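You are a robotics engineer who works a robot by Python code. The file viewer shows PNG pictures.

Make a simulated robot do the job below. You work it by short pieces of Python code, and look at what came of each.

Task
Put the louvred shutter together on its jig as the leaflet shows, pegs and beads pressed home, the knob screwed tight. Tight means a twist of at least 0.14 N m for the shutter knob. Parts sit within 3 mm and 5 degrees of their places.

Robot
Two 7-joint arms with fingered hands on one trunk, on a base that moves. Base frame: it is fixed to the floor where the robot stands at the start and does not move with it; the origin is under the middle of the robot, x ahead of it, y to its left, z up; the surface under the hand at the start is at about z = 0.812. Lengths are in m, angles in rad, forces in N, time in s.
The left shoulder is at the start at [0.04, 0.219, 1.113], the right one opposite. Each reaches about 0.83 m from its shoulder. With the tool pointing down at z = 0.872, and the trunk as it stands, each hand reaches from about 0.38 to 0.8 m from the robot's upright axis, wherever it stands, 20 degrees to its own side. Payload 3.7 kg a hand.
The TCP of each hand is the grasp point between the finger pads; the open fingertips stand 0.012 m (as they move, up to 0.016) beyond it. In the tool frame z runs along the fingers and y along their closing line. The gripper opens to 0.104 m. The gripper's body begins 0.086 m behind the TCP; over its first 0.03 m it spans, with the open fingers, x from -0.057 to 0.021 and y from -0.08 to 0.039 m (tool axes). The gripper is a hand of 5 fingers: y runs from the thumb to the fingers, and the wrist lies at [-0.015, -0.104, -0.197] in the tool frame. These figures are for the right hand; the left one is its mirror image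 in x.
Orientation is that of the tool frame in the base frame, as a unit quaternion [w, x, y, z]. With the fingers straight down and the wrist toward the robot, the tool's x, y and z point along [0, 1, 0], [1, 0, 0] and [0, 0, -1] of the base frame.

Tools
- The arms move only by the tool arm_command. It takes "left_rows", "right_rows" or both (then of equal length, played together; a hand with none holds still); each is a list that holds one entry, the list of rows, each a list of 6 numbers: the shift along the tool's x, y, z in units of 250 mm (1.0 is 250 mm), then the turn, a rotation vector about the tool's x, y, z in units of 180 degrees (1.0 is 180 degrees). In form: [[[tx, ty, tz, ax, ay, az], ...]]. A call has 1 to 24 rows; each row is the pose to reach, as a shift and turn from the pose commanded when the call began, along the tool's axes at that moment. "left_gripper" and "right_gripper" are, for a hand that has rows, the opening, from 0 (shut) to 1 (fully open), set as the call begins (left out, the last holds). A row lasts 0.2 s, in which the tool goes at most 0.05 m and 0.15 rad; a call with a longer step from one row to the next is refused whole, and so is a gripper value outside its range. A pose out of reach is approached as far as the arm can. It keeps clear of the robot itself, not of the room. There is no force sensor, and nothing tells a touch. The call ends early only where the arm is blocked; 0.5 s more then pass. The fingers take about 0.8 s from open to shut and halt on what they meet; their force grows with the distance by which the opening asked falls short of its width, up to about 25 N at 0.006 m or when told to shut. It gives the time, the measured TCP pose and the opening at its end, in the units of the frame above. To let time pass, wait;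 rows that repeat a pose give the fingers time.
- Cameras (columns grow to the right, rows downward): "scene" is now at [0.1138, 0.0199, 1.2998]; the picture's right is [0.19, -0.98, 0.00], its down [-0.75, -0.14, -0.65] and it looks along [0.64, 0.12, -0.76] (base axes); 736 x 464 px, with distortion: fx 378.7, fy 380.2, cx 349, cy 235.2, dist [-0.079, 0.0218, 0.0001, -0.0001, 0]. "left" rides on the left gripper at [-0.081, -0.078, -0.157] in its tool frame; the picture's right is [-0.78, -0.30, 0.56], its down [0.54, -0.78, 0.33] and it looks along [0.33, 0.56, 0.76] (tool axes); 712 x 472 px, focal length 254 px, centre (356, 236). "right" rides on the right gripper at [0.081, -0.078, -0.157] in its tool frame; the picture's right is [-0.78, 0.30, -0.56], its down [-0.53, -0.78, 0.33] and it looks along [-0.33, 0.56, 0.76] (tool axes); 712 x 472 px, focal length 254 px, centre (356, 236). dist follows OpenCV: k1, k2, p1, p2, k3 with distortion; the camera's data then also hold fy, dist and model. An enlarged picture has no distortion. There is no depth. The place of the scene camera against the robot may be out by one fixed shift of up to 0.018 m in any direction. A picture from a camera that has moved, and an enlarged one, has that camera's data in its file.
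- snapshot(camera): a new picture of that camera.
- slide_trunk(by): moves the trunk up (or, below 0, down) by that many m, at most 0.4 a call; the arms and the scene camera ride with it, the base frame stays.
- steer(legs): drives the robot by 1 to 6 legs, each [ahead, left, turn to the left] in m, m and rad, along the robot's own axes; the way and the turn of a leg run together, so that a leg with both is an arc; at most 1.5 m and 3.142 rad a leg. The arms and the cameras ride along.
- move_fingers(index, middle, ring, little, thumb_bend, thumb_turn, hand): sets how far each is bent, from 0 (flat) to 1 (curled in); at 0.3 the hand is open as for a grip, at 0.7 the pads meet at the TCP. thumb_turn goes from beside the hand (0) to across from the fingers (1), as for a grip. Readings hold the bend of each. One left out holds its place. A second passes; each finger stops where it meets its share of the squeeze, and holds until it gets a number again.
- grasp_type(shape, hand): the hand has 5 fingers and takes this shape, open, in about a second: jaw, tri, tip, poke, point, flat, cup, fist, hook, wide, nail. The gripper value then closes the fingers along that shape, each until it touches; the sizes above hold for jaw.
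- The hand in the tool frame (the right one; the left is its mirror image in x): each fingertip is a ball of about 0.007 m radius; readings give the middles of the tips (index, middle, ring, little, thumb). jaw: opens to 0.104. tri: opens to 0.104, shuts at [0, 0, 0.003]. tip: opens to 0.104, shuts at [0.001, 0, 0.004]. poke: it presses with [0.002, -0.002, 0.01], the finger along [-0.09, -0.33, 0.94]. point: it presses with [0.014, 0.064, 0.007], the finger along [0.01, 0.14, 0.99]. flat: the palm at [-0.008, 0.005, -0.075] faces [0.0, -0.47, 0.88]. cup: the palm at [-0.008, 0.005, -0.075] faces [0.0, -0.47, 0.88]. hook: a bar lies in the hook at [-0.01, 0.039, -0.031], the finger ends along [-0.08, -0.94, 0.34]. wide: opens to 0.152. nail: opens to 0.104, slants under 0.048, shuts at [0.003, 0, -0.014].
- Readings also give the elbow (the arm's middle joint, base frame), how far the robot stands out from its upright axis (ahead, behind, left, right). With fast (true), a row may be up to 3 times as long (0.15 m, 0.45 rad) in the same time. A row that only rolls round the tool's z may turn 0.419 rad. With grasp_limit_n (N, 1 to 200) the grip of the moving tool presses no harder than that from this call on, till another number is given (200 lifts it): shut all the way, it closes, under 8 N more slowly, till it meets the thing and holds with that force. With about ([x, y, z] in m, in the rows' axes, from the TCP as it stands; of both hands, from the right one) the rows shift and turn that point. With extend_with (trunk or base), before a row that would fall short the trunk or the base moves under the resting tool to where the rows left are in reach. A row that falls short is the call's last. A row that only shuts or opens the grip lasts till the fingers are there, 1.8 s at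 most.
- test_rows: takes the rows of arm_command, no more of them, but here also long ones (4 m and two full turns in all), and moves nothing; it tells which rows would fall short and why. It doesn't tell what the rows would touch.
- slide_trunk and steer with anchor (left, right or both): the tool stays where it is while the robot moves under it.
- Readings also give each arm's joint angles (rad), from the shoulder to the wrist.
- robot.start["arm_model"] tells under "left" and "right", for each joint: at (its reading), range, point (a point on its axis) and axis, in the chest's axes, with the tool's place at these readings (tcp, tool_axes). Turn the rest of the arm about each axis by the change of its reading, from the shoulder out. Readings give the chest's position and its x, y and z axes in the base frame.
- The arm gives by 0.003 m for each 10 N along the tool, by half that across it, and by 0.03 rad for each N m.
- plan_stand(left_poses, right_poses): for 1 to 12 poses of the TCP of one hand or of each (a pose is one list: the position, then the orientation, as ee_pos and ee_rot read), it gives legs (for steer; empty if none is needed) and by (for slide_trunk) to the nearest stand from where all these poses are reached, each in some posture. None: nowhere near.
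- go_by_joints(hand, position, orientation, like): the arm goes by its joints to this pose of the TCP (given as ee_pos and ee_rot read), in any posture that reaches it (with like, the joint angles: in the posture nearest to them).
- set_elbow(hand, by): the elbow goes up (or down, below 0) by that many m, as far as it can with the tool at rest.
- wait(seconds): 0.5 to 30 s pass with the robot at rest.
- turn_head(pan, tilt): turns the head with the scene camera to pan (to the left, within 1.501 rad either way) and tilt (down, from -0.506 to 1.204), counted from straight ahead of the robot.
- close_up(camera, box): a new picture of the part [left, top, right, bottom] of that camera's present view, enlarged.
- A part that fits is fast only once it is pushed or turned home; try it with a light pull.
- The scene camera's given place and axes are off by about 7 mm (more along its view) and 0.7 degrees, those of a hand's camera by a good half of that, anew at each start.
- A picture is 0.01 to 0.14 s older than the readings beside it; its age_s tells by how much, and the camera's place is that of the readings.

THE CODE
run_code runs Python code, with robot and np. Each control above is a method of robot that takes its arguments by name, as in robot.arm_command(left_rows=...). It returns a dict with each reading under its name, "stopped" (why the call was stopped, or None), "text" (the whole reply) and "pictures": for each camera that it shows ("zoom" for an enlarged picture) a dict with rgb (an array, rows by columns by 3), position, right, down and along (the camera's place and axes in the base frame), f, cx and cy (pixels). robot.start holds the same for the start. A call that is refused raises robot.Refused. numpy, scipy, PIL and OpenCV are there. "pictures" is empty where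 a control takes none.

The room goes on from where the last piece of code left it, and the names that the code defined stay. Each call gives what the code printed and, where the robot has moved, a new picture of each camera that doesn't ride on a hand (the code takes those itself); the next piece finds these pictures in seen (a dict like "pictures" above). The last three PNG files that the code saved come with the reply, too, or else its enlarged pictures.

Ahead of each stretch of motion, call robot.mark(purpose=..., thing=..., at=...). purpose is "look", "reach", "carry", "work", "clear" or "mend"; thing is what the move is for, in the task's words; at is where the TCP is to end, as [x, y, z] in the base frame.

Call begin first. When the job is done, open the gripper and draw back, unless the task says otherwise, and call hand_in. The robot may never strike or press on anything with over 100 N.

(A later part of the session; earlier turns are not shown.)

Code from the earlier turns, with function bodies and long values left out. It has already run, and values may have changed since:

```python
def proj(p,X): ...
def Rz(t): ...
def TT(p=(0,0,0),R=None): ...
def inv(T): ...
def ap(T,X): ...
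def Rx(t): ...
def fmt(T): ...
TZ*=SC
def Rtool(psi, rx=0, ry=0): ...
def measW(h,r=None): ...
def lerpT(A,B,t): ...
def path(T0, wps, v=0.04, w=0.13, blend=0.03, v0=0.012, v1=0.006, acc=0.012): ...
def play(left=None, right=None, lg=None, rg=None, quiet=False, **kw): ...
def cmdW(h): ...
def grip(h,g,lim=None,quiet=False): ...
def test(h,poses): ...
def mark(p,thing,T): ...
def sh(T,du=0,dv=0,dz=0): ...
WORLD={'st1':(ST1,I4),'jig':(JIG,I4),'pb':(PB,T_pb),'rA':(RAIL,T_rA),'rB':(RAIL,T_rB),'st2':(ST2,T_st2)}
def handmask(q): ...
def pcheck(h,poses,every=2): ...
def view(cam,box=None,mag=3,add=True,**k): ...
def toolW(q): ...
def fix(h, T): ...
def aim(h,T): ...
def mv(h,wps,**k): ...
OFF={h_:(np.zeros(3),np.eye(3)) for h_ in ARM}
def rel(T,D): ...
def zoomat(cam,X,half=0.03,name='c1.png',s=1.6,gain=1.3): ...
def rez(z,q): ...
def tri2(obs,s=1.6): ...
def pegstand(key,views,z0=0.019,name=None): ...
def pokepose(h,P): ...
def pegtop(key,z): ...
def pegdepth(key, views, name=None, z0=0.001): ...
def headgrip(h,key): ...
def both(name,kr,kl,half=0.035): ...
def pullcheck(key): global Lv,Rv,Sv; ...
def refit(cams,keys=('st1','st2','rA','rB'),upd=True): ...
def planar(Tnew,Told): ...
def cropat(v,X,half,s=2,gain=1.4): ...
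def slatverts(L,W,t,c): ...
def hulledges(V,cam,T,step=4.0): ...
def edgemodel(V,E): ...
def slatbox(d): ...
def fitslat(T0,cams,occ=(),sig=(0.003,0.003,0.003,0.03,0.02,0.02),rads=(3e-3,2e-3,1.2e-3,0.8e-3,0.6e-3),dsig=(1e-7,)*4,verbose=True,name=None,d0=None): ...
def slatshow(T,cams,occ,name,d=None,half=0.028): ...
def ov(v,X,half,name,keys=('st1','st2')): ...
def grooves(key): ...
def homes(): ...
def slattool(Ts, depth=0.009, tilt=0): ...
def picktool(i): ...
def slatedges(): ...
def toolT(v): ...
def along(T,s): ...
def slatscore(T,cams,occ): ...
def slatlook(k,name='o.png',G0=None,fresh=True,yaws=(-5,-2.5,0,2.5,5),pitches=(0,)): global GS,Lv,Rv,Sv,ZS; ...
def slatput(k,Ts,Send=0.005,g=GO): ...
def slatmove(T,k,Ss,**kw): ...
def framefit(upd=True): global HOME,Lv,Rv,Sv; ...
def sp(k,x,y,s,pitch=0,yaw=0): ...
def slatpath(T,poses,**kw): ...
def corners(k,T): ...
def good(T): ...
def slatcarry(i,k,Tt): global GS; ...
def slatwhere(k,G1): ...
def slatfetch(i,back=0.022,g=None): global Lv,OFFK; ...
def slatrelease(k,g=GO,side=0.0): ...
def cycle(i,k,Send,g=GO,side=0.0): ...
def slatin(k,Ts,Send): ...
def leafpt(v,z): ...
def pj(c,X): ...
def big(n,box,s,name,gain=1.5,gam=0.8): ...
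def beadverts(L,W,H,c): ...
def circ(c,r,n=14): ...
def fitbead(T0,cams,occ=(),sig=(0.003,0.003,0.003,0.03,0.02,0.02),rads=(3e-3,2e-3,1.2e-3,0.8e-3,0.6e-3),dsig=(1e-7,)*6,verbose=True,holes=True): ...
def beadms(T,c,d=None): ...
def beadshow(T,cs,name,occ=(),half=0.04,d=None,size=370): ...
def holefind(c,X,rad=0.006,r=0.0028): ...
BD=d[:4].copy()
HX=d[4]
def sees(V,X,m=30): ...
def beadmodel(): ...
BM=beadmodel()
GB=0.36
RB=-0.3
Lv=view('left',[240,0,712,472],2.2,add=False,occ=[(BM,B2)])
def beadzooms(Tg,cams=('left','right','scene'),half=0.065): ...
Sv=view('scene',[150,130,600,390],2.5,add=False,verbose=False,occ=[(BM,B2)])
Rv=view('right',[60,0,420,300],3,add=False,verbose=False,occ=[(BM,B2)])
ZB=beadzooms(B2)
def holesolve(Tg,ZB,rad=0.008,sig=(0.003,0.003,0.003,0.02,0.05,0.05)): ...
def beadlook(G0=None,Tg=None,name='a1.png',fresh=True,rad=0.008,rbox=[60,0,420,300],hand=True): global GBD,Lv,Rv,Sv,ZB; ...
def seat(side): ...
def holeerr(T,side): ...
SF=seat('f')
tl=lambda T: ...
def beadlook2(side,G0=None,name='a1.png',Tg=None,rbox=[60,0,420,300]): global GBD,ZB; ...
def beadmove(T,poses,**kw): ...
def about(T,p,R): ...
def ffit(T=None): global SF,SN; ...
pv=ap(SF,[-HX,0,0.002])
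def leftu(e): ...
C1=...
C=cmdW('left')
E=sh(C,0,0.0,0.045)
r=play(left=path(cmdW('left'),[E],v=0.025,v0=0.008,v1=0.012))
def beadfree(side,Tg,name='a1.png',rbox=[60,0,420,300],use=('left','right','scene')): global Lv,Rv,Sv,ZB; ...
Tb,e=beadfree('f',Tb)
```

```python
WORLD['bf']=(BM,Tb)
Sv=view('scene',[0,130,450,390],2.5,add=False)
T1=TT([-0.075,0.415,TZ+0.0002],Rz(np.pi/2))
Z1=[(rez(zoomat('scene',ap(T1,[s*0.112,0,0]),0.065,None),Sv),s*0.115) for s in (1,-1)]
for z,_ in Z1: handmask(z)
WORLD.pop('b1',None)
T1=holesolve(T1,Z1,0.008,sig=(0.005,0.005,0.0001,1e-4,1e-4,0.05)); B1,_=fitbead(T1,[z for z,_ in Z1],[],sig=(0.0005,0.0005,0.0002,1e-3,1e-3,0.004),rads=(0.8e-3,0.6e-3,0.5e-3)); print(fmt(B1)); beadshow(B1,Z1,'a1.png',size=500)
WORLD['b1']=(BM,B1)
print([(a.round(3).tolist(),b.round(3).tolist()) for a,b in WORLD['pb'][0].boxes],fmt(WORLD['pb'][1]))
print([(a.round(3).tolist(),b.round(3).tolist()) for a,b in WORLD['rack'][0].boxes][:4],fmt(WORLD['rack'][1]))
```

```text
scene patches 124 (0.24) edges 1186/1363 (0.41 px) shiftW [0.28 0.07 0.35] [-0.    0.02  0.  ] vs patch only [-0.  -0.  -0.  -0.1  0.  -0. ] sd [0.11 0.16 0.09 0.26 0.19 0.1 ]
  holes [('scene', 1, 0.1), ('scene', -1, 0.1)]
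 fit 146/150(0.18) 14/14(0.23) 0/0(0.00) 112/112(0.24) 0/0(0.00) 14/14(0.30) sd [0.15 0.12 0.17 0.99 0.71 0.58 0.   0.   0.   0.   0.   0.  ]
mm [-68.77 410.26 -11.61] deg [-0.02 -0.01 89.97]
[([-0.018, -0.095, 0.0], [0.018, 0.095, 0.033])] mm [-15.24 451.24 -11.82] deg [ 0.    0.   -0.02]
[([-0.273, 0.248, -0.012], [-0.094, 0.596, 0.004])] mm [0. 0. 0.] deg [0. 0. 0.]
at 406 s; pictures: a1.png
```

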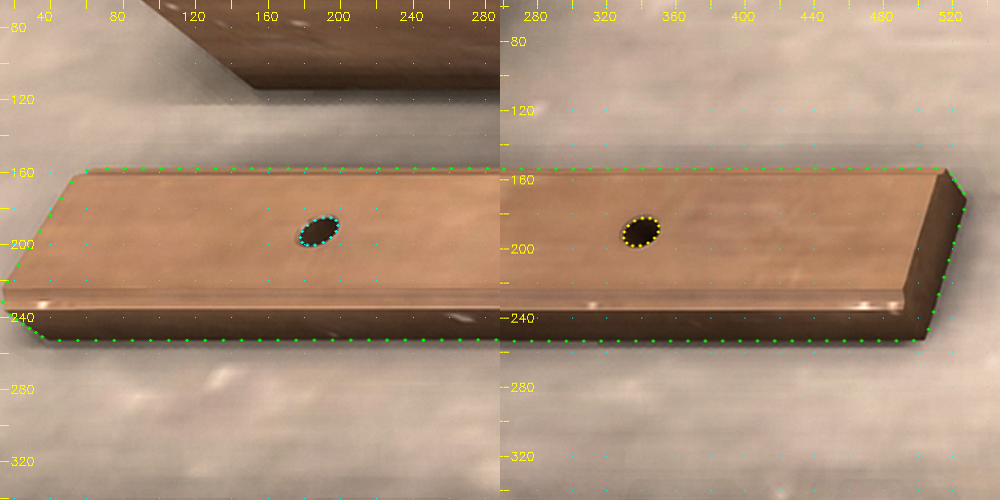

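```python
gS=TT([B1[0,3],0.330,TZ+0.0113],Rtool(0,RB)); OFF['left']=(np.array([0.0003,-0.0008,0.0005]),np.eye(3))
C=cmdW('left'); mark('reach','bead',gS)
p=path(C,[aim('left',sh(gS,0.008,-0.02,0.085)),(aim('left',sh(gS,0,0,0.042)),0.022)],v=0.047,w=0.14,acc=0.014)
print(len(p),[ (T[:3,3]*1000).round().tolist() for T in p]); t=test('left',p); assert t.startswith('every row'),t
r=play(left=p); print(r['left_fingertips'])
Lv=view('left',[240,0,712,472],2.2,add=False); print(rel(toolT(Lv),gS),'| reading',rel(measW('left'),gS))
z=zoomat('left',gS[:3,3]+[0.015,0.01,0.025],0.07,'a1.png',gain=1.5); z=zoomat('scene',gS[:3,3]+[0,0,0.03],0.09,'a2.png',gain=1.5); z=zoomat('right',gS[:3,3]+[0,0,0.03],0.09,'a3.png',gain=1.5)
```

```text
11 [[12.0, 12.0, 90.0], [6.0, 37.0, 90.0], [-3.0, 74.0, 89.0], [-14.0, 118.0, 88.0], [-25.0, 163.0, 88.0], [-36.0, 207.0, 87.0], [-46.0, 251.0, 86.0], [-57.0, 293.0, 85.0], [-63.0, 317.0, 69.0], [-67.0, 325.0, 50.0], [-68.0, 329.0, 42.0]]
["left joints allow a turn about the tool's z of: [3.665, -2.094]"]
t 408.7 stopped None out [0.622, 0.369, 0.599, 0.499] chest z 1.1208
  left W [-68.3 329.7  39.8] err [ 0.1  0.5 -2.2] [-0.3  -0.09 -0.22] grip 0.0376 q [ 1.58  1.42 -1.84  2.18  0.86 -0.93  1.01] elb [-0.4   0.53  0.3 ]
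[[-0.0076, 0.0261, 0.0046], [0.0078, 0.0264, 0.0043], [0.0256, -0.0075, -0.0549], [0.0364, -0.0091, -0.0621], [0.0001, -0.0267, 0.003]]
  left patches 21 (0.16) edges 312/403 (0.40 px) shiftW [-0.54 -0.   -0.12] [ 0.14 -0.19  0.02] vs patch only [ 0.3 -0.3 -0.  -1.2 -1.   0.4] sd [0.27 0.28 0.09 1.01 1.02 0.88]
off mm [ 1.25  1.36 40.3 ] deg [-0.11 -0.19 -0.13] | reading off mm [ 0.45 -0.35 40.32] deg [-0.3  -0.09 -0.22]
at 409 s; pictures: scene, a1.png, a2.png, a3.png
```

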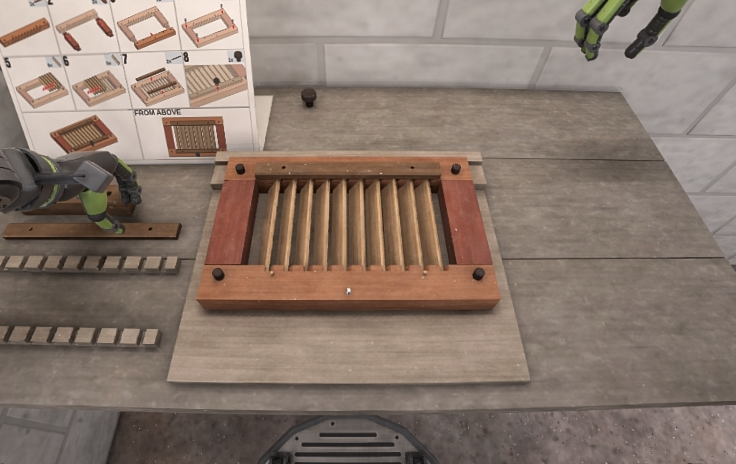

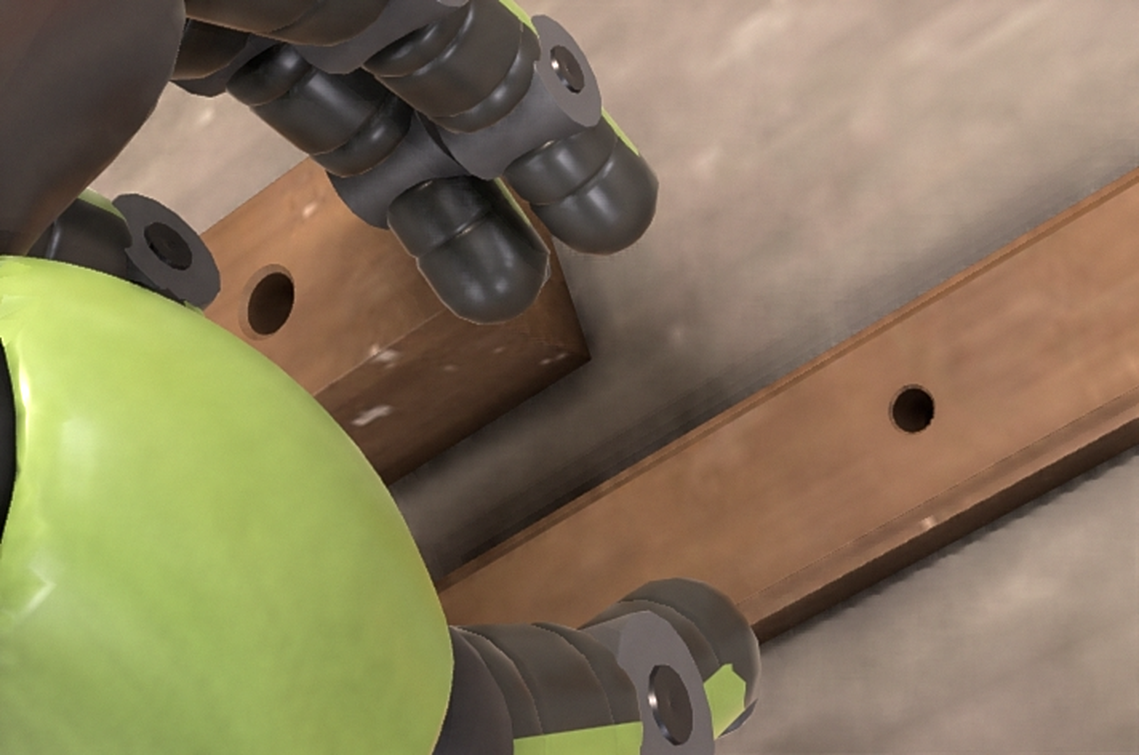

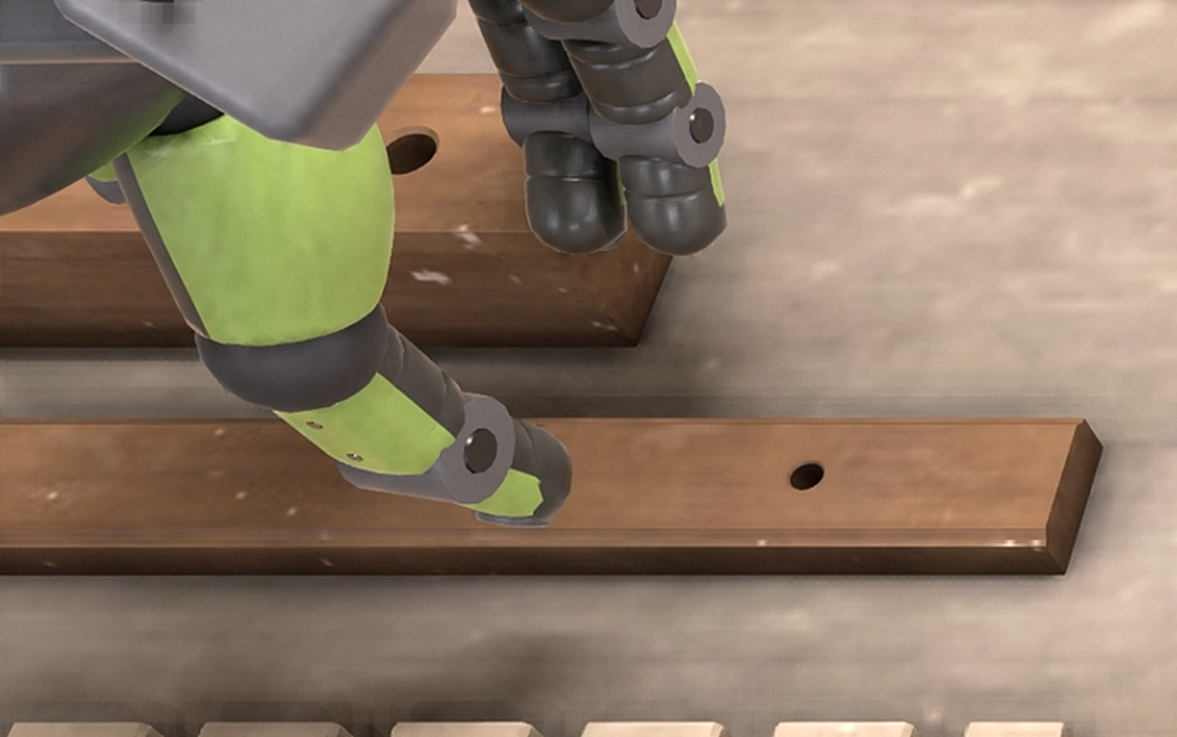

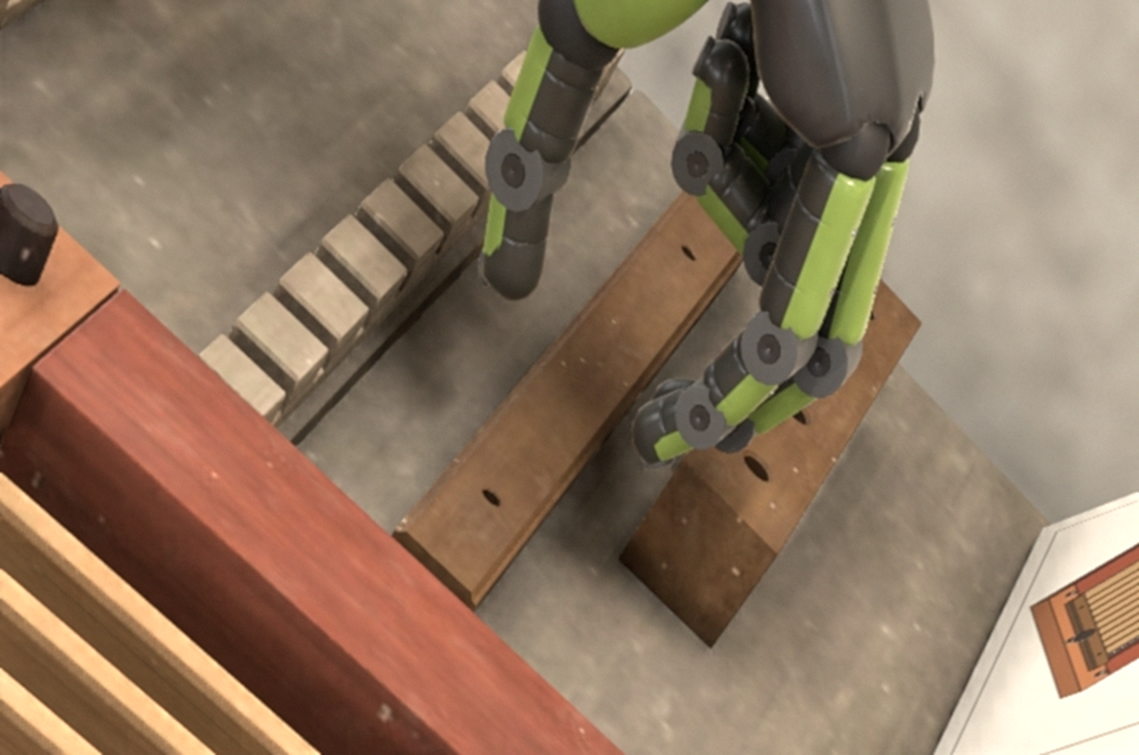

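```python
fix('left',toolT(Lv)); OFF['left']=(OFF['left'][0]+[0,0,-0.0006],np.eye(3))
gS=TT([B1[0,3],0.3265,TZ+0.0113],Rtool(0,RB))
r=mv('left',[(sh(gS,0,0,0.024),0.014),(gS,0.010)])
Lv=view('left',[240,0,712,472],2.2,add=False); d=toolT(Lv)[:3,3]-gS[:3,3]; print(rel(toolT(Lv),gS)); assert abs(d[2])<0.0018 and abs(d[0])<0.003
r=grip('left',0.0,lim=12); print(r['left_fingertips'])
z=zoomat('left',gS[:3,3]+[0.005,0.0,0.0],0.06,'a1.png',s=1.2,gain=1.5); z=zoomat('scene',gS[:3,3]+[0,0,0.01],0.09,'a2.png',s=1.2,gain=1.5)
```

```text
offset [-0.9 -2.2  2.2] [0.11 0.19 0.13]
["left joints allow a turn about the tool's z of: [0.524, -2.094]"]
t 409.9 stopped None out [0.622, 0.369, 0.596, 0.499] chest z 1.1202
  left W [-69.3 324.9  -0.5] err [ 0.5  0.6 -1.6] [-0.3  -0.09 -0.22] grip 0.0376 q [ 1.55  1.38 -1.96  2.15  0.71 -0.85  1.14] elb [-0.38  0.53  0.3 ]
  left patches 18 (0.27) edges 257/313 (0.40 px) shiftW [ 0.08 -0.91 -1.71] [ 0.13 -0.02 -0.06] vs patch only [ 0.5 -0.3  0.1 -1.2 -2.   0. ] sd [0.21 0.23 0.08 0.97 0.85 1.01]
off mm [ 0.07 -0.3  -0.26] deg [-0.13 -0.17 -0.12]
["left joints allow a turn about the tool's z of: [0.524, -2.094]"]
t 411.0 stopped None out [0.622, 0.369, 0.596, 0.499] chest z 1.1202
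  left W [-69.4 325.   -0.3] err [ 0.4  0.6 -1.4] [-0.3  -0.09 -0.22] grip 0.0237 q [ 1.55  1.38 -1.96  2.15  0.71 -0.85  1.14] elb [-0.38  0.53  0.3 ]
[[-0.0089, 0.0165, 0.0038], [0.008, 0.017, 0.0023], [0.0254, -0.007, -0.0565], [0.0366, -0.0078, -0.0629], [0.0004, -0.0211, 0.004]]
at 411 s; pictures: scene, a1.png, a2.png
```

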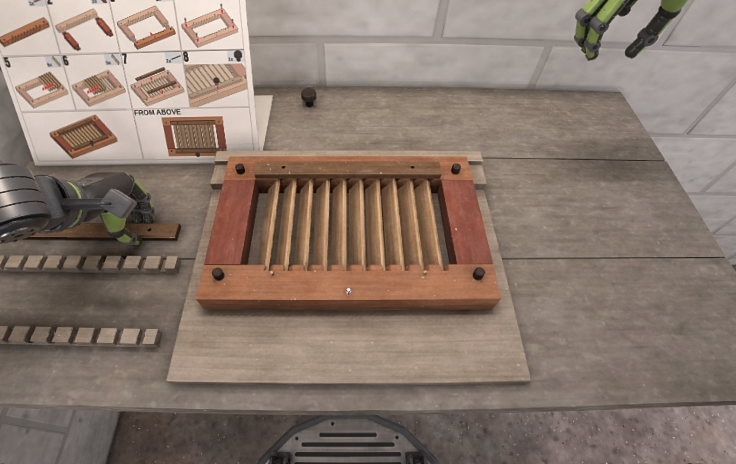

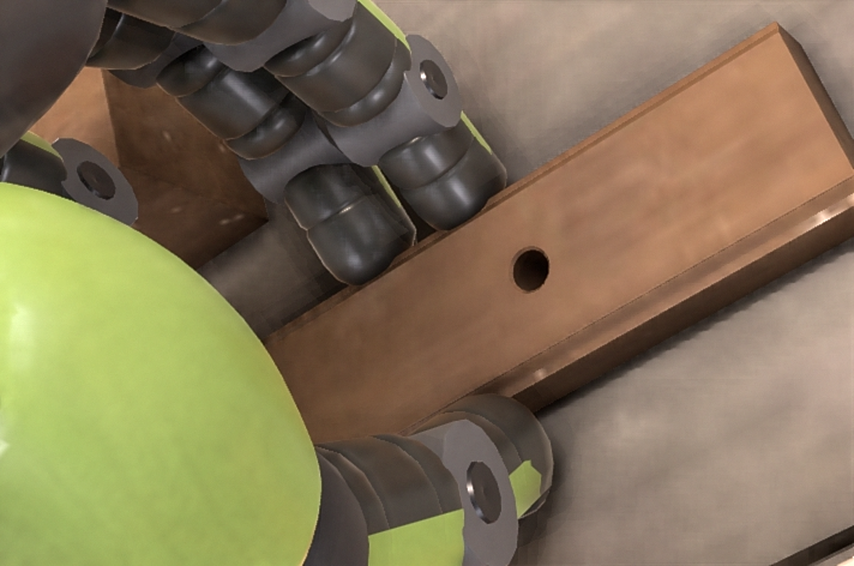

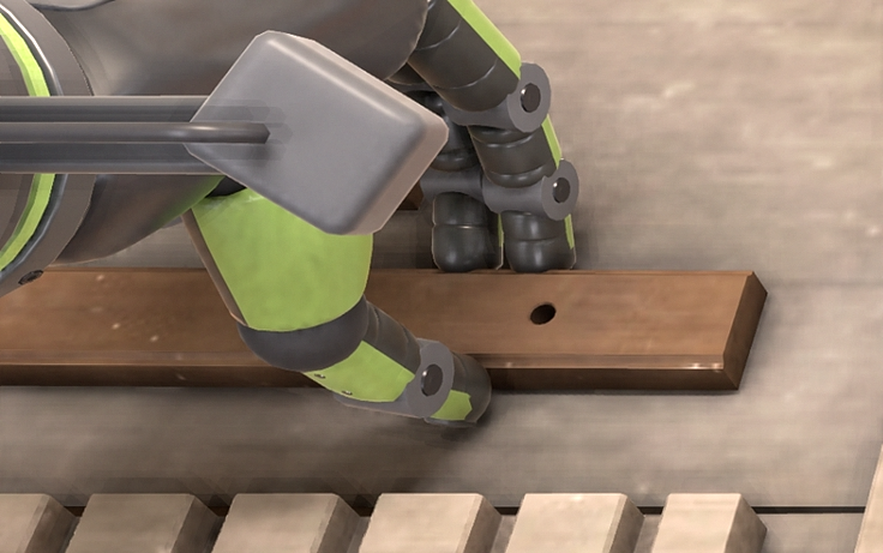

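```python
WORLD.pop('b1',None)
C=cmdW('left'); pv=np.array([B1[0,3],B1[1,3]+BD[0]/2,TZ]); lever=lambda T,th,s:sh(about(T,pv,Rx(np.radians(-th))),-0.004*s/0.063,-s,0)
seq=[(1.3,0.0),(3.0,0.004),(3.9,0.018),(3.9,0.037),(3.9,0.053),(3.4,0.062),(2.6,0.063)]
mark('work','bead',lever(C,*seq[-1]))
r=play(left=[lever(C,*a) for a in seq]); print(r['left_fingertips'])
Tg=lever(B1,2.55,0.063); occ=[(BM,Tg)]
Lv=view('left',[240,0,712,472],2.2,add=False,occ=occ); Sv=view('scene',[0,130,450,390],2.5,add=False,occ=occ,verbose=False)
ZB=beadzooms(Tg,('left','scene')); T=holesolve(Tg,ZB,0.008,sig=(0.003,0.003,0.002,0.02,0.01,0.03)); B1b,_=fitbead(T,[z for z,_ in ZB],list(WORLD.values()),sig=(0.0005,0.0005,0.0007,0.02,0.005,0.01),rads=(1.2e-3,0.8e-3,0.6e-3,0.5e-3)); print(fmt(B1b),(ap(B1b,[[BD[0]/2,0,0],[-BD[0]/2,0,0]])*1000).round(1)); beadshow(B1b,ZB,'a1.png',size=450)
```

```text
["left joints allow a turn about the tool's z of: [0.524, -1.92]"]
t 412.7 stopped None out [0.622, 0.369, 0.584, 0.5] chest z 1.1202
  left W [-73.3 261.5  10.5] err [ 0.4 -0.7 -1. ] [-0.02  0.27 -0.07] grip 0.0226 q [ 1.52  1.25 -1.9   2.24  0.68 -0.98  1.32] elb [-0.34  0.51  0.3 ]
[[-0.0089, 0.0165, 0.0038], [0.0087, 0.0175, 0.0041], [0.0251, -0.0054, -0.0654], [0.0371, -0.0059, -0.071], [0.0001, -0.0201, 0.0034]]
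  left patches 15 (0.26) edges 319/405 (0.67 px) shiftW [-0.36 -0.04 -0.16] [-0.05 -0.12 -0.02] vs patch only [ 0.4  0.8  0.1  1.5 -0.2 -1.6] sd [0.2  0.12 0.12 0.4  1.05 0.66]
  holes [('left', -1, 0.3), ('scene', -1, 0.4)]
 fit 22/54(1.54) 0/0(0.00) 9/14(0.95) 53/55(0.18) 3/5(1.00) 0/0(0.00) 57/57(0.17) 0/0(0.00) 14/14(0.43) sd [0.17 0.18 0.26 9.66 2.02 1.28 0.   0.   0.   0.   0.   0.  ]
mm [-74.09 346.2   -2.01] deg [-1.93  2.21 89.15] [[-72.  490.1  -8.7]
 [-76.2 202.3   4.6]]
at 413 s; pictures: scene, a1.png
```

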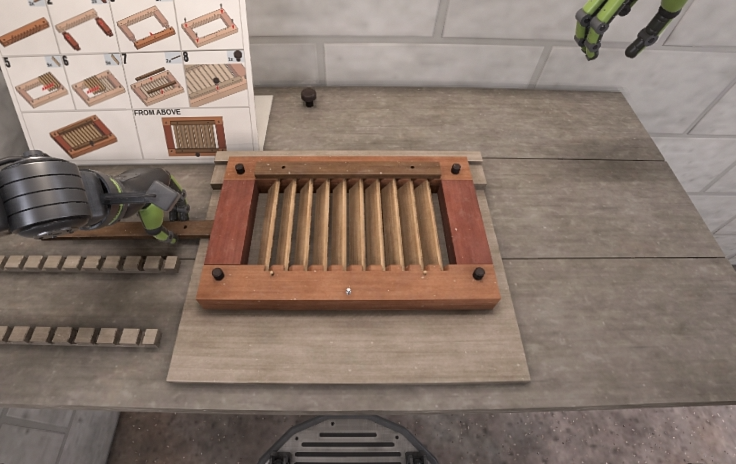

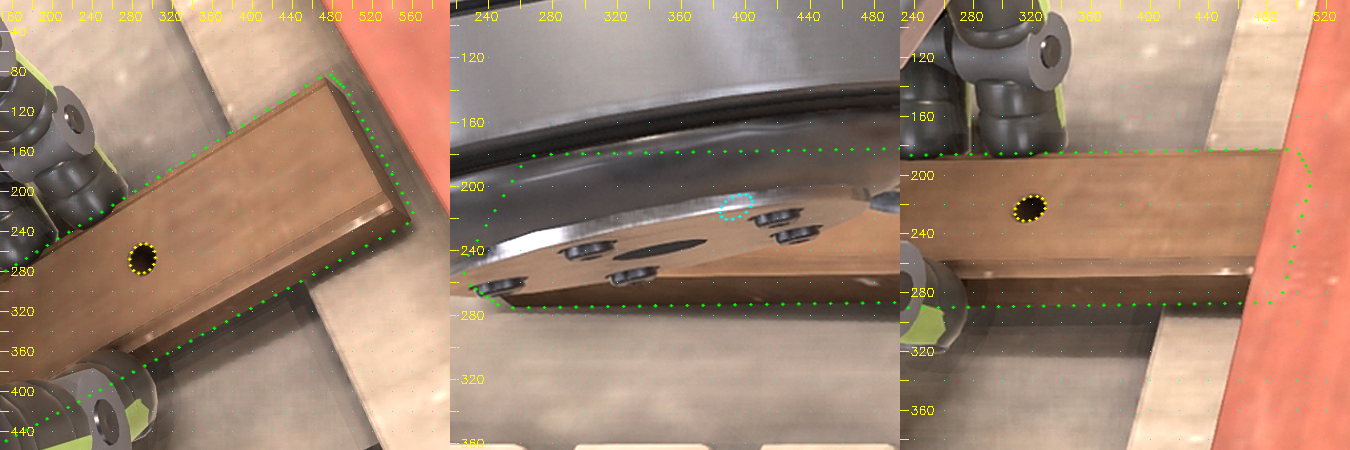

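```python
def fitrest(Tg,ZB):
    T=holesolve(Tg,ZB,0.008,sig=(0.004,0.004,0.0003,0.002,0.002,0.03)); T,_=fitbead(T,[z for z,_ in ZB],list(WORLD.values()),sig=(0.0007,0.0007,0.0003,0.002,0.002,0.01),rads=(1.5e-3,1.0e-3,0.6e-3,0.5e-3)); print(fmt(T),(ap(T,[[BD[0]/2,0,0],[-BD[0]/2,0,0]])*1000).round(1).tolist()); return T
B1b=fitrest(Tg,ZB)
GOFF=0.018
def beadgrip(T,off=0.0,dz=0.0113): return T@TT([-off,0,dz],Rtool(-90,RB))
gS=beadgrip(B1b,GOFF,0.0110); print(fmt(gS)); assert gS[1,3]<0.3305
mark('reach','bead',gS); C=cmdW('left')
r=play(left=[C]*2,lg=GB,quiet=True)
r=mv('left',[sh(lerpT(C,gS,0.5),0,0,0.002),gS],v=0.025,v0=0.008); print(r['left_fingertips'])
occ=[(BM,B1b)]; Lv=view('left',[240,0,712,472],2.2,add=False,occ=occ); Sv=view('scene',[0,130,450,390],2.5,add=False,occ=occ,verbose=False)
ZB=beadzooms(B1b,('left','scene')); zl=rez(zoomat('left',ap(B1b,[-0.04,0,0.005]),0.065,None),Lv); handmask(zl); ZB.append((zl,-0.04)); B1b=fitrest(B1b,ZB); beadshow(B1b,ZB,'a1.png',size=370)
gS=beadgrip(B1b,GOFF,0.0110); print(rel(toolT(Lv),gS))
```

```text
holes [('left', -1, 1.0), ('scene', -1, 2.7)]
 fit 61/68(0.38) 0/0(0.00) 14/14(0.29) 19/29(0.87) 6/6(0.42) 0/0(0.00) 20/40(1.23) 0/0(0.00) 6/10(0.86) sd [0.08 0.16 0.19 1.98 1.41 1.29 0.   0.   0.   0.   0.   0.  ]
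mm [-73.43 347.27  -4.87] deg [-2.09  2.04 89.43] [[-72.0, 491.2, -11.5], [-74.8, 203.4, 1.7]]
mm [-73.6  329.79   6.94] deg [126.39 125.18  -2.52]
["left joints allow a turn about the tool's z of: [0.349, -2.094]"]
t 415.6 stopped None out [0.622, 0.369, 0.599, 0.499] chest z 1.1202
  left W [-73.7 328.    7.1] err [ 0.9  0.3 -1.4] [-0.08  0.23 -0.08] grip 0.0376 q [ 1.52  1.43 -1.9   2.15  0.79 -0.81  1.06] elb [-0.39  0.53  0.3 ]
[[-0.0087, 0.0262, 0.004], [0.0093, 0.0261, 0.0039], [0.0242, -0.0078, -0.0551], [0.0368, -0.0084, -0.062], [-0.0002, -0.0269, 0.0038]]
  left patches 18 (0.27) edges 259/331 (0.38 px) shiftW [ 1.13 -0.62 -0.11] [ 0.11 -0.21 -0.05] vs patch only [-0.2 -0.4 -0.2 -1.6  0.7  0.4] sd [0.24 0.26 0.1  1.03 0.93 1.  ]
  holes [('left', -1, 0.2), ('scene', 1, 0.2), ('scene', -1, 0.4)]
 fit 95/101(0.11) 0/0(0.00) 10/14(0.71) 67/67(0.25) 14/14(0.26) 0/0(0.00) 89/89(0.44) 0/0(0.00) 14/14(0.38) 101/104(0.09) 0/0(0.00) 10/14(0.74) sd [0.05 0.05 0.09 1.9  0.94 0.57 0.   0.   0.   0.   0.   0.  ]
mm [-72.83 347.29  -4.98] deg [-2.11  1.97 88.84] [[-70.0, 491.2, -11.5], [-75.7, 203.4, 1.6]]
off mm [-0.43  0.45  0.29] deg [0.05 0.21 0.51]
at 416 s; pictures: scene, a1.png
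```

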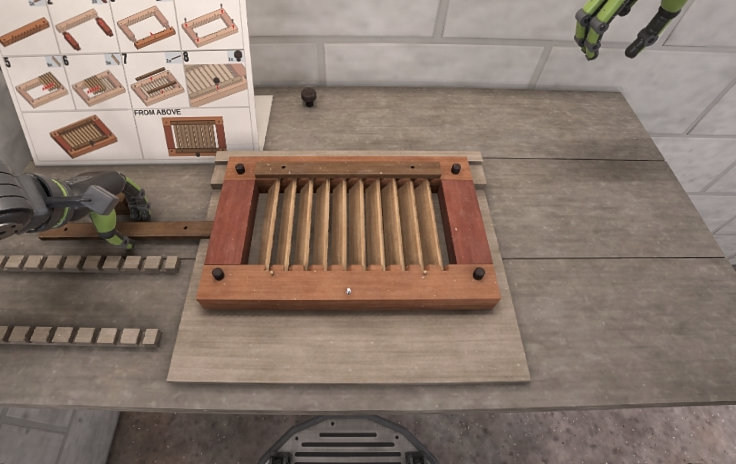

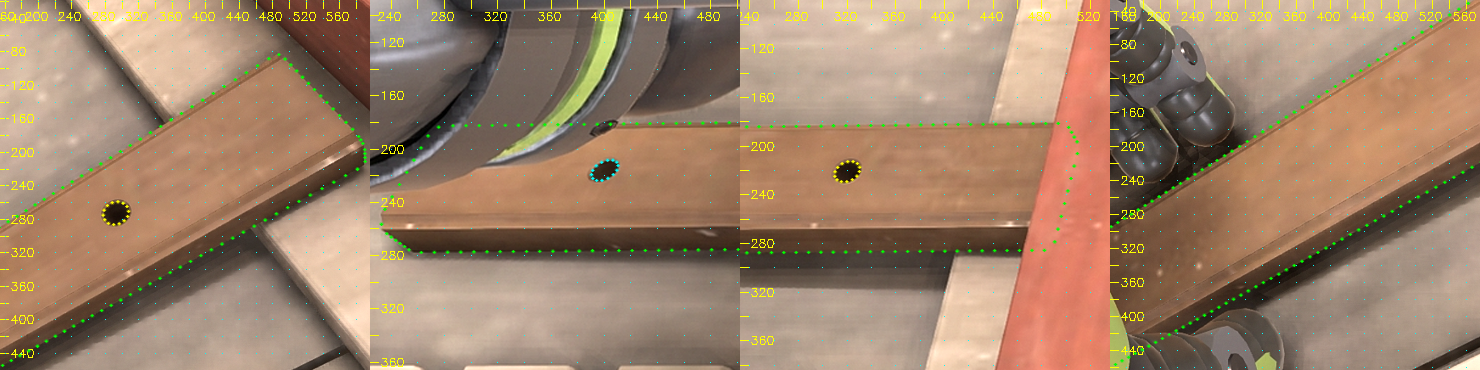

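```python
r=grip('left',0.0,lim=15); print(r['left_fingertips'])
GBD=inv(toolW(Lv))@B1b; GT=inv(toolT(Lv))@B1b
C=cmdW('left'); mark('carry','bead',SN@inv(GT)); Cl=about(C,C[:3,3],Rx(np.radians(2.6)))
r=play(left=[sh(C,0,0,0.005),sh(lerpT(C,Cl,0.2),0,0,0.014),sh(lerpT(C,Cl,0.6),0,0,0.028),sh(Cl,0,0,0.044)]); print(r['left_fingertips'])
Tg=measW('left')@GBD; occ=[(BM,Tg)]
Lv=view('left',[240,0,712,472],2.2,add=False,occ=occ); Sv=view('scene',[0,130,450,390],2.5,add=False,occ=occ,verbose=False); Rv=view('right',[60,0,420,300],3,add=False,occ=occ,verbose=False); Tg=toolW(Lv)@GBD
ZB=beadzooms(Tg); Tb=beadlook(fresh=False)
```

```text
["left joints allow a turn about the tool's z of: [0.349, -2.094]"]
t 417.1 stopped None out [0.622, 0.369, 0.599, 0.499] chest z 1.1202
  left W [-73.8 327.6   7. ] err [ 0.8 -0.  -1.5] [-0.17  0.16 -0.08] grip 0.0223 q [ 1.52  1.43 -1.9   2.15  0.79 -0.81  1.06] elb [-0.39  0.53  0.3 ]
[[-0.0084, 0.0159, 0.004], [0.0096, 0.0168, 0.003], [0.0246, -0.0072, -0.0599], [0.0363, -0.0066, -0.0661], [0.0006, -0.0197, 0.0024]]
["left joints allow a turn about the tool's z of: [3.665, -2.094]"]
t 418.4 stopped None out [0.622, 0.369, 0.6, 0.499] chest z 1.1202
  left W [-74.5 329.   52. ] err [ 0.1  1.4 -0.5] [-0.16  0.16  0.09] grip 0.0217 q [ 1.6   1.45 -1.82  2.22  0.9  -0.96  0.98] elb [-0.4   0.53  0.31]
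[[-0.0099, 0.0161, 0.0043], [0.0083, 0.0172, 0.0031], [0.0255, -0.0049, -0.0646], [0.0372, -0.0061, -0.0693], [0.0006, -0.0197, 0.0024]]
  left patches 20 (0.16) edges 285/391 (0.51 px) shiftW [ 0.62  0.29 -1.35] [ 0.15 -0.26  0.  ] vs patch only [ 0.2 -0.   0.  -0.2 -0.6 -0.3] sd [0.28 0.14 0.09 0.51 1.01 0.38]
  holes [('left', -1, 0.4), ('right', -1, 0.4), ('scene', 1, 0.0), ('scene', -1, 0.8)]
  holes [('left', -1, 0.3), ('right', -1, 0.4), ('scene', 1, 0.0), ('scene', -1, 0.8)]
 fit 21/94(1.81) 0/0(0.00) 8/13(1.02) 45/47(0.42) 10/10(0.31) 13/14(0.44) 43/46(0.41) 11/11(0.36) 14/14(0.60) 91/101(0.11) 14/14(0.30) 0/0(0.00) 101/102(0.19) 0/0(0.00) 14/14(0.16) sd [0.04 0.05 0.05 5.48 0.51 0.38 0.   0.   0.   0.   0.   0.  ]
bead mm [-75.4  347.52  39.97] deg [-2.    1.37 87.15] | in hand mm [19.29 -2.26 11.67] deg [ 0.15 -2.14  2.28]
at 418 s; pictures: scene, a1.png
```

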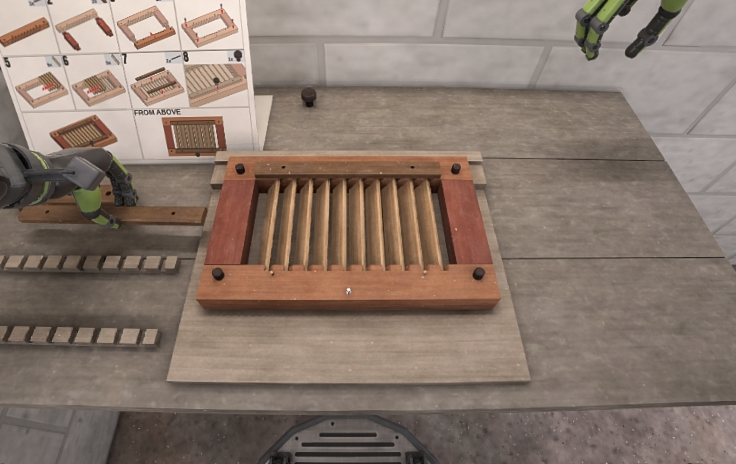

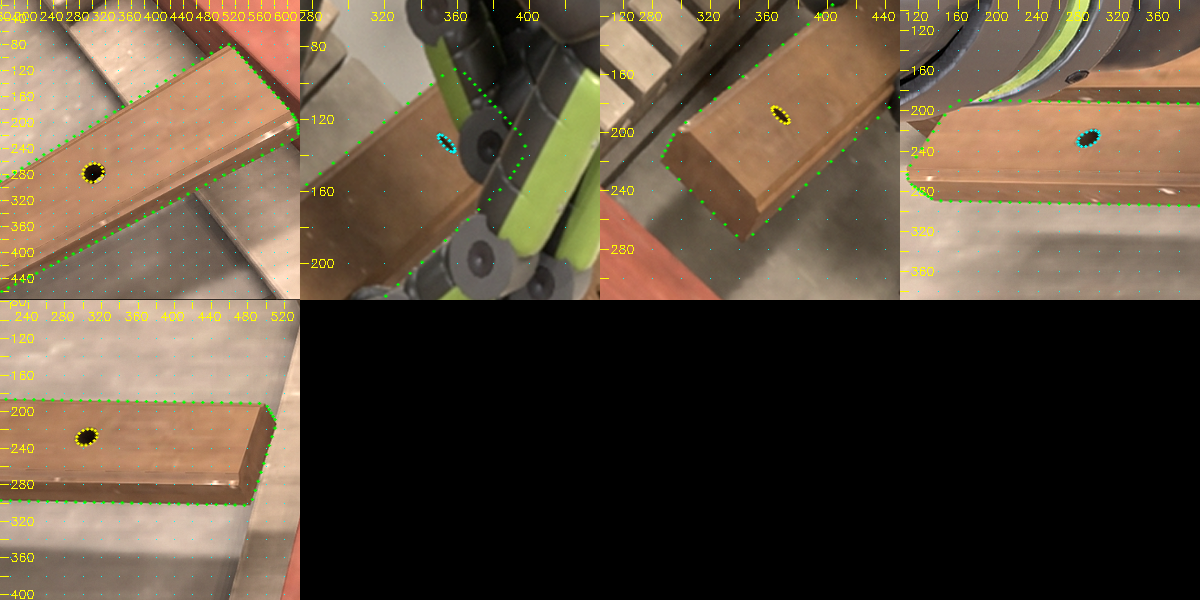

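```python
GT=inv(toolT(Lv))@Tb; OFF['left']=(np.array([0.0003,0.0003,0.0005]),np.eye(3)); tl=lambda T:aim('left',T@inv(GT))
C=cmdW('left'); pre=tl(sh(SN,0.004,0.002,0.034)); hv=tl(sh(SN,0,0,0.015))
w1=lerpT(C,pre,0.3); w1[:3,3]=[-0.066,0.29,0.082]; w2=lerpT(C,pre,0.7); w2[:3,3]=[-0.075,0.09,0.081]
p=path(C,[w1,w2,(pre,0.042),(hv,0.011)],v=0.044,w=0.125,acc=0.011,blend=0.05)
lo=[ap(T@GT,beadverts(*BD)) for T in p]; print(len(p),[(round(V[:,2].min()*1000),round(V[:,0].mean()*1000),round(V[:,1].min()*1000)) for V in lo])
pcheck('left',p,2)
t=test('left',p); print(t[:100])
```

```text
13 [(42, -74, 192), (56, -70, 176), (67, -68, 147), (67, -70, 106), (67, -72, 64), (68, -74, 21), (68, -80, -21), (68, -97, -59), (68, -122, -92), (68, -143, -119), (68, -158, -137), (57, -164, -142), (49, -165, -143)]
0 [-0.073  0.319  0.059] D 0.307 e 0.0000 sw 96 [ 1.6   1.42 -1.81  2.22  0.9  -0.99  1.01] sw 0..150 elbow v max 0.529
2 [-0.067  0.273  0.082] D 0.295 e 0.0000 sw 95 [ 1.64  1.28 -1.77  2.27  0.91 -1.15  1.15] sw 20..140 elbow v max 0.517
4 [-0.07   0.19   0.082] D 0.284 e 0.0000 sw 95 [ 1.63  1.   -1.75  2.31  0.85 -1.34  1.44] sw 40..130 elbow v max 0.477
6 [-0.078  0.106  0.081] D 0.295 e 0.0000 sw 95 [ 1.61  0.69 -1.73  2.27  0.86 -1.52  1.66] sw 60..140 elbow v max 0.406
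8 [-0.12   0.034  0.08 ] D 0.295 e 0.0000 sw 94 [ 1.59  0.4  -1.7   2.27  0.9  -1.71  1.89] sw 80..170 elbow v max 0.325
10 [-0.156 -0.011  0.079] D 0.301 e 0.0000 sw 93 [ 1.56  0.19 -1.68  2.25  0.94 -1.83  2.04] sw 90..170 elbow v max 0.261
12 [-0.163 -0.017  0.06 ] D 0.303 e 0.0001 sw 93 [ 1.53  0.16 -1.73  2.24  0.89 -1.83  2.07] sw 90..160 elbow v max 0.251
every row is in reach
left fingertips at the last pose, as now bent (base frame): [[0.494, -0.037, 0
at 418 s; pictures: scene
```

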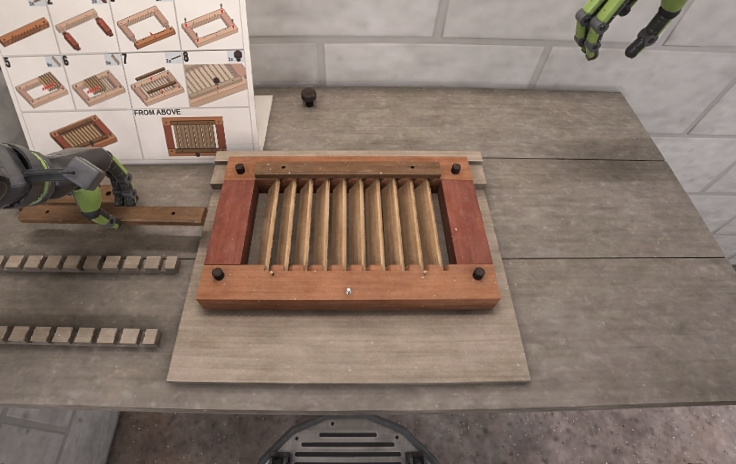

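```python
r=play(left=p); print(r['left_fingertips']); Tb,e=beadlook2('n')
```

```text
["left joints allow a turn about the tool's z of: [4.712, -1.047]"]
t 422.1 stopped None out [0.623, 0.368, 0.318, 0.501] chest z 1.1208
  left W [-161.6  -16.2   61.1] err [1.7 0.7 0.7] [0.13 0.02 0.07] grip 0.0211 q [ 1.57  0.16 -1.76  2.24  0.92 -1.79  2.1 ] elb [-0.14  0.24  0.31]
[[-0.0099, 0.0161, 0.0043], [0.0083, 0.0172, 0.0031], [0.0255, -0.0049, -0.0646], [0.0372, -0.0061, -0.0693], [0.0006, -0.0197, 0.0024]]
  holes [('left', -1, 0.2), ('right', -1, 0.6), ('scene', 1, 0.0), ('scene', -1, 0.3)]
  holes [('left', -1, 0.2), ('right', -1, 0.6), ('scene', 1, 0.0), ('scene', -1, 0.3)]
 fit 97/100(0.11) 0/0(0.00) 12/14(0.43) 41/45(0.39) 0/0(0.00) 0/0(0.00) 74/75(0.20) 0/0(0.00) 14/14(0.33) 90/92(0.17) 11/11(0.15) 0/0(0.00) 45/45(0.34) 0/0(0.00) 10/10(0.12) sd [0.04 0.04 0.05 6.41 0.62 0.33 0.   0.   0.   0.   0.   0.  ]
bead mm [-163.68    2.67   49.24] deg [ 0.3   0.56 90.5 ] | in hand mm [19.03 -2.54 12.09] deg [ 0.64 -2.45  1.8 ]
('right', 'scene')  hole - dowel (u,v,z) left [ 1.22  1.88 15.06] right [ 2.81  1.89 15.68] roll 0.5
('left', 'scene')  hole - dowel (u,v,z) left [ 1.12  1.9  15.22] right [ 2.78  1.9  15.6 ] roll 0.6
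('left', 'right')  hole - dowel (u,v,z) left [ 1.22  1.88 14.94] right [ 2.77  1.89 15.61] roll 0.6
mean  hole - dowel (u,v,z) left [ 1.19  1.89 15.07] right [ 2.79  1.9  15.63] roll 0.6
at 422 s; pictures: scene, a1.png
```

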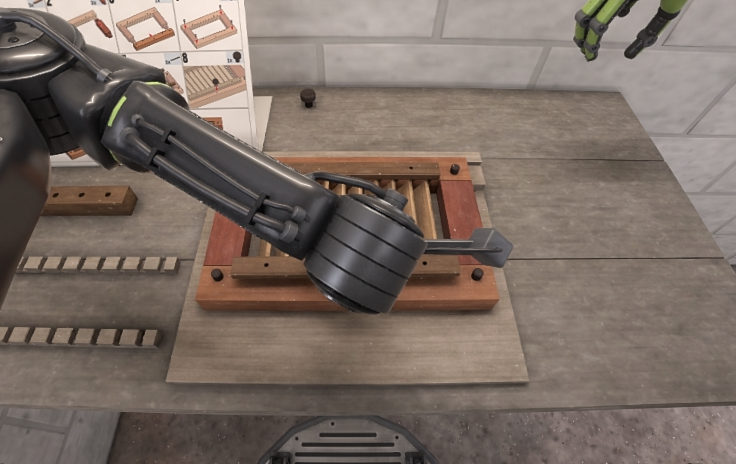

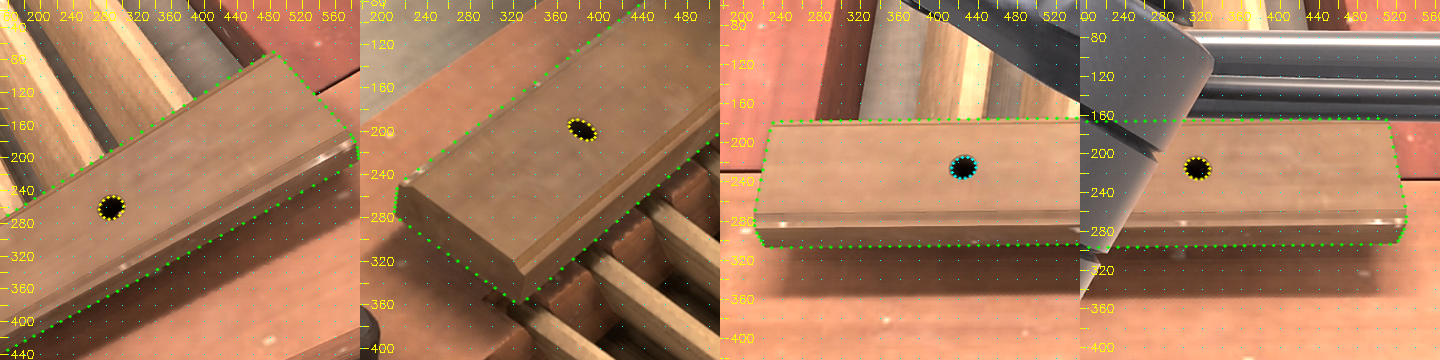

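```python
mark('work','bead',SN@inv(GT))
r=beadmove(Tb,[sh(SN,0.0004,0.0004,0.0122),sh(SN,0,0,0.0092)]); Tb,e=beadlook2('n')
```

```text
["left joints allow a turn about the tool's z of: [1.396, -1.047]"]
t 423.0 stopped None out [0.623, 0.368, 0.314, 0.501] chest z 1.1208
  left W [-164.5  -19.1   54.2] err [ 1.1 -0.3  0. ] [-0.16  0.2  -0.05] grip 0.0205 q [ 1.56  0.14 -1.78  2.24  0.89 -1.8   2.11] elb [-0.14  0.25  0.3 ]
  holes [('left', -1, 0.5), ('right', -1, 0.2), ('scene', 1, 0.0), ('scene', -1, 0.9)]
  holes [('left', -1, 0.4), ('right', -1, 0.2), ('scene', 1, 0.0), ('scene', -1, 0.9)]
 fit 96/98(0.12) 0/0(0.00) 11/12(0.48) 45/46(0.29) 0/0(0.00) 0/0(0.00) 78/80(0.23) 0/0(0.00) 14/14(0.36) 80/84(0.14) 10/10(0.22) 0/0(0.00) 39/39(0.45) 0/0(0.00) 10/10(0.21) sd [0.04 0.04 0.05 6.75 0.61 0.31 0.   0.   0.   0.   0.   0.  ]
bead mm [-166.71    0.46   42.3 ] deg [-0.11  0.12 90.12] | in hand mm [19.02 -2.57 12.22] deg [ 0.53 -2.47  1.67]
('right', 'scene')  hole - dowel (u,v,z) left [-1.12 -0.28  8.12] right [-0.88 -0.28  8.72] roll -0.1
('left', 'scene')  hole - dowel (u,v,z) left [-1.28 -0.32  8.4 ] right [-0.91 -0.32  8.64] roll -0.0
('left', 'right')  hole - dowel (u,v,z) left [-1.11 -0.36  8.03] right [-0.92 -0.36  8.64] roll -0.1
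mean  hole - dowel (u,v,z) left [-1.17 -0.32  8.18] right [-0.9  -0.32  8.67] roll -0.1
at 423 s; pictures: scene, a1.png
```

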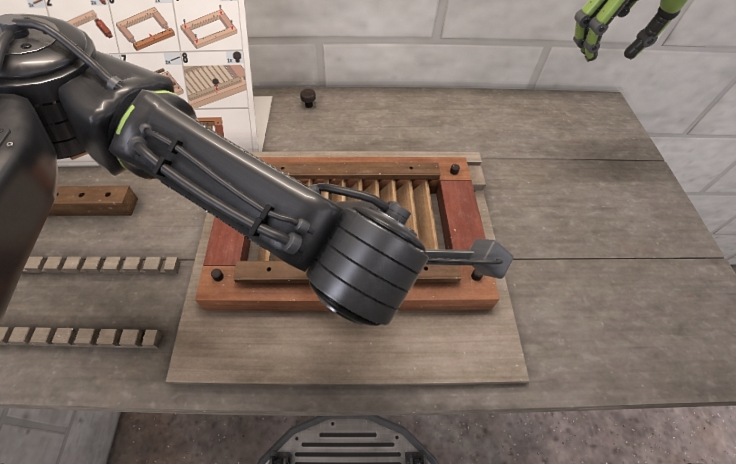

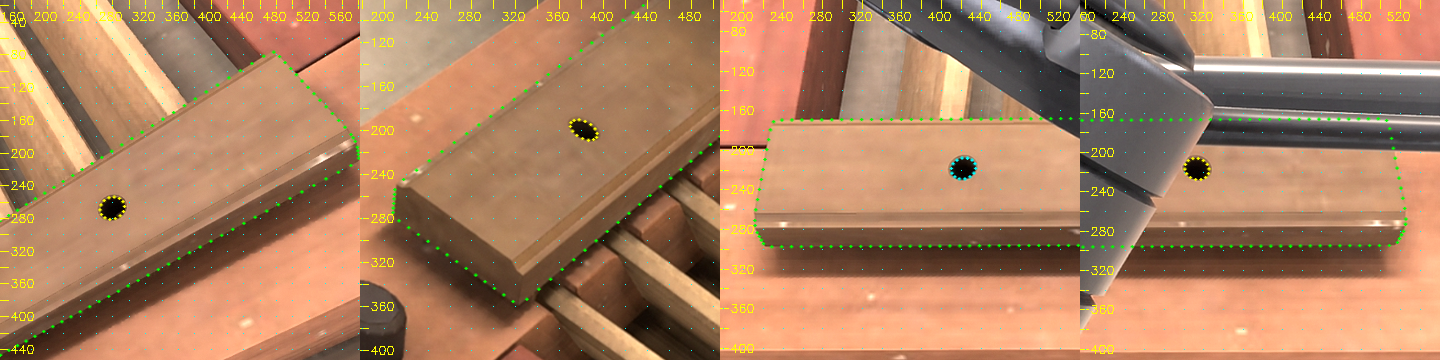

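```python
r=beadmove(Tb,[sh(SN,0.0002,0,0.0082)]); Tb,e=beadlook2('n')
if np.abs(e[:,:2]-[0.1,0]).max()<0.45:
    r=beadmove(Tb,[sh(SN,0.0002,0,0.0065),sh(SN,0.0002,0,0.0045)]); print(r['left_fingertips']); Tb,e=beadlook2('n')
```

```text
["left joints allow a turn about the tool's z of: [1.396, -1.047]"]
t 423.3 stopped None out [0.623, 0.368, 0.315, 0.501] chest z 1.1208
  left W [-162.2  -19.    53.8] err [ 2.2 -0.5 -0.1] [-0.29  0.14  0.03] grip 0.0204 q [ 1.56  0.14 -1.78  2.24  0.89 -1.79  2.11] elb [-0.14  0.25  0.3 ]
  holes [('left', -1, 0.3), ('right', -1, 0.4), ('scene', 1, 0.0), ('scene', -1, 0.7)]
  holes [('left', -1, 0.2), ('right', -1, 0.4), ('scene', 1, 0.0), ('scene', -1, 0.7)]
 fit 95/99(0.13) 0/0(0.00) 12/12(0.35) 42/44(0.35) 0/0(0.00) 0/0(0.00) 77/79(0.20) 0/0(0.00) 14/14(0.24) 82/85(0.15) 11/11(0.17) 0/0(0.00) 35/37(0.23) 0/0(0.00) 11/11(0.14) sd [0.04 0.04 0.06 6.88 0.64 0.33 0.   0.   0.   0.   0.   0.  ]
bead mm [-166.13    0.27   42.25] deg [-0.3 -0.1 90.4] | in hand mm [18.91 -2.73 12.24] deg [ 0.29 -2.46  1.35]
('right', 'scene')  hole - dowel (u,v,z) left [-1.05 -0.49  8.08] right [ 0.13 -0.49  8.56] roll -0.1
('left', 'scene')  hole - dowel (u,v,z) left [-1.09 -0.51  8.21] right [ 0.26 -0.51  8.42] roll -0.4
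('left', 'right')  hole - dowel (u,v,z) left [-1.02 -0.54  8.1 ] right [ 0.16 -0.53  8.59] roll -0.3
mean  hole - dowel (u,v,z) left [-1.06 -0.51  8.13] right [ 0.18 -0.51  8.52] roll -0.3
at 423 s; pictures: scene, a1.png
```

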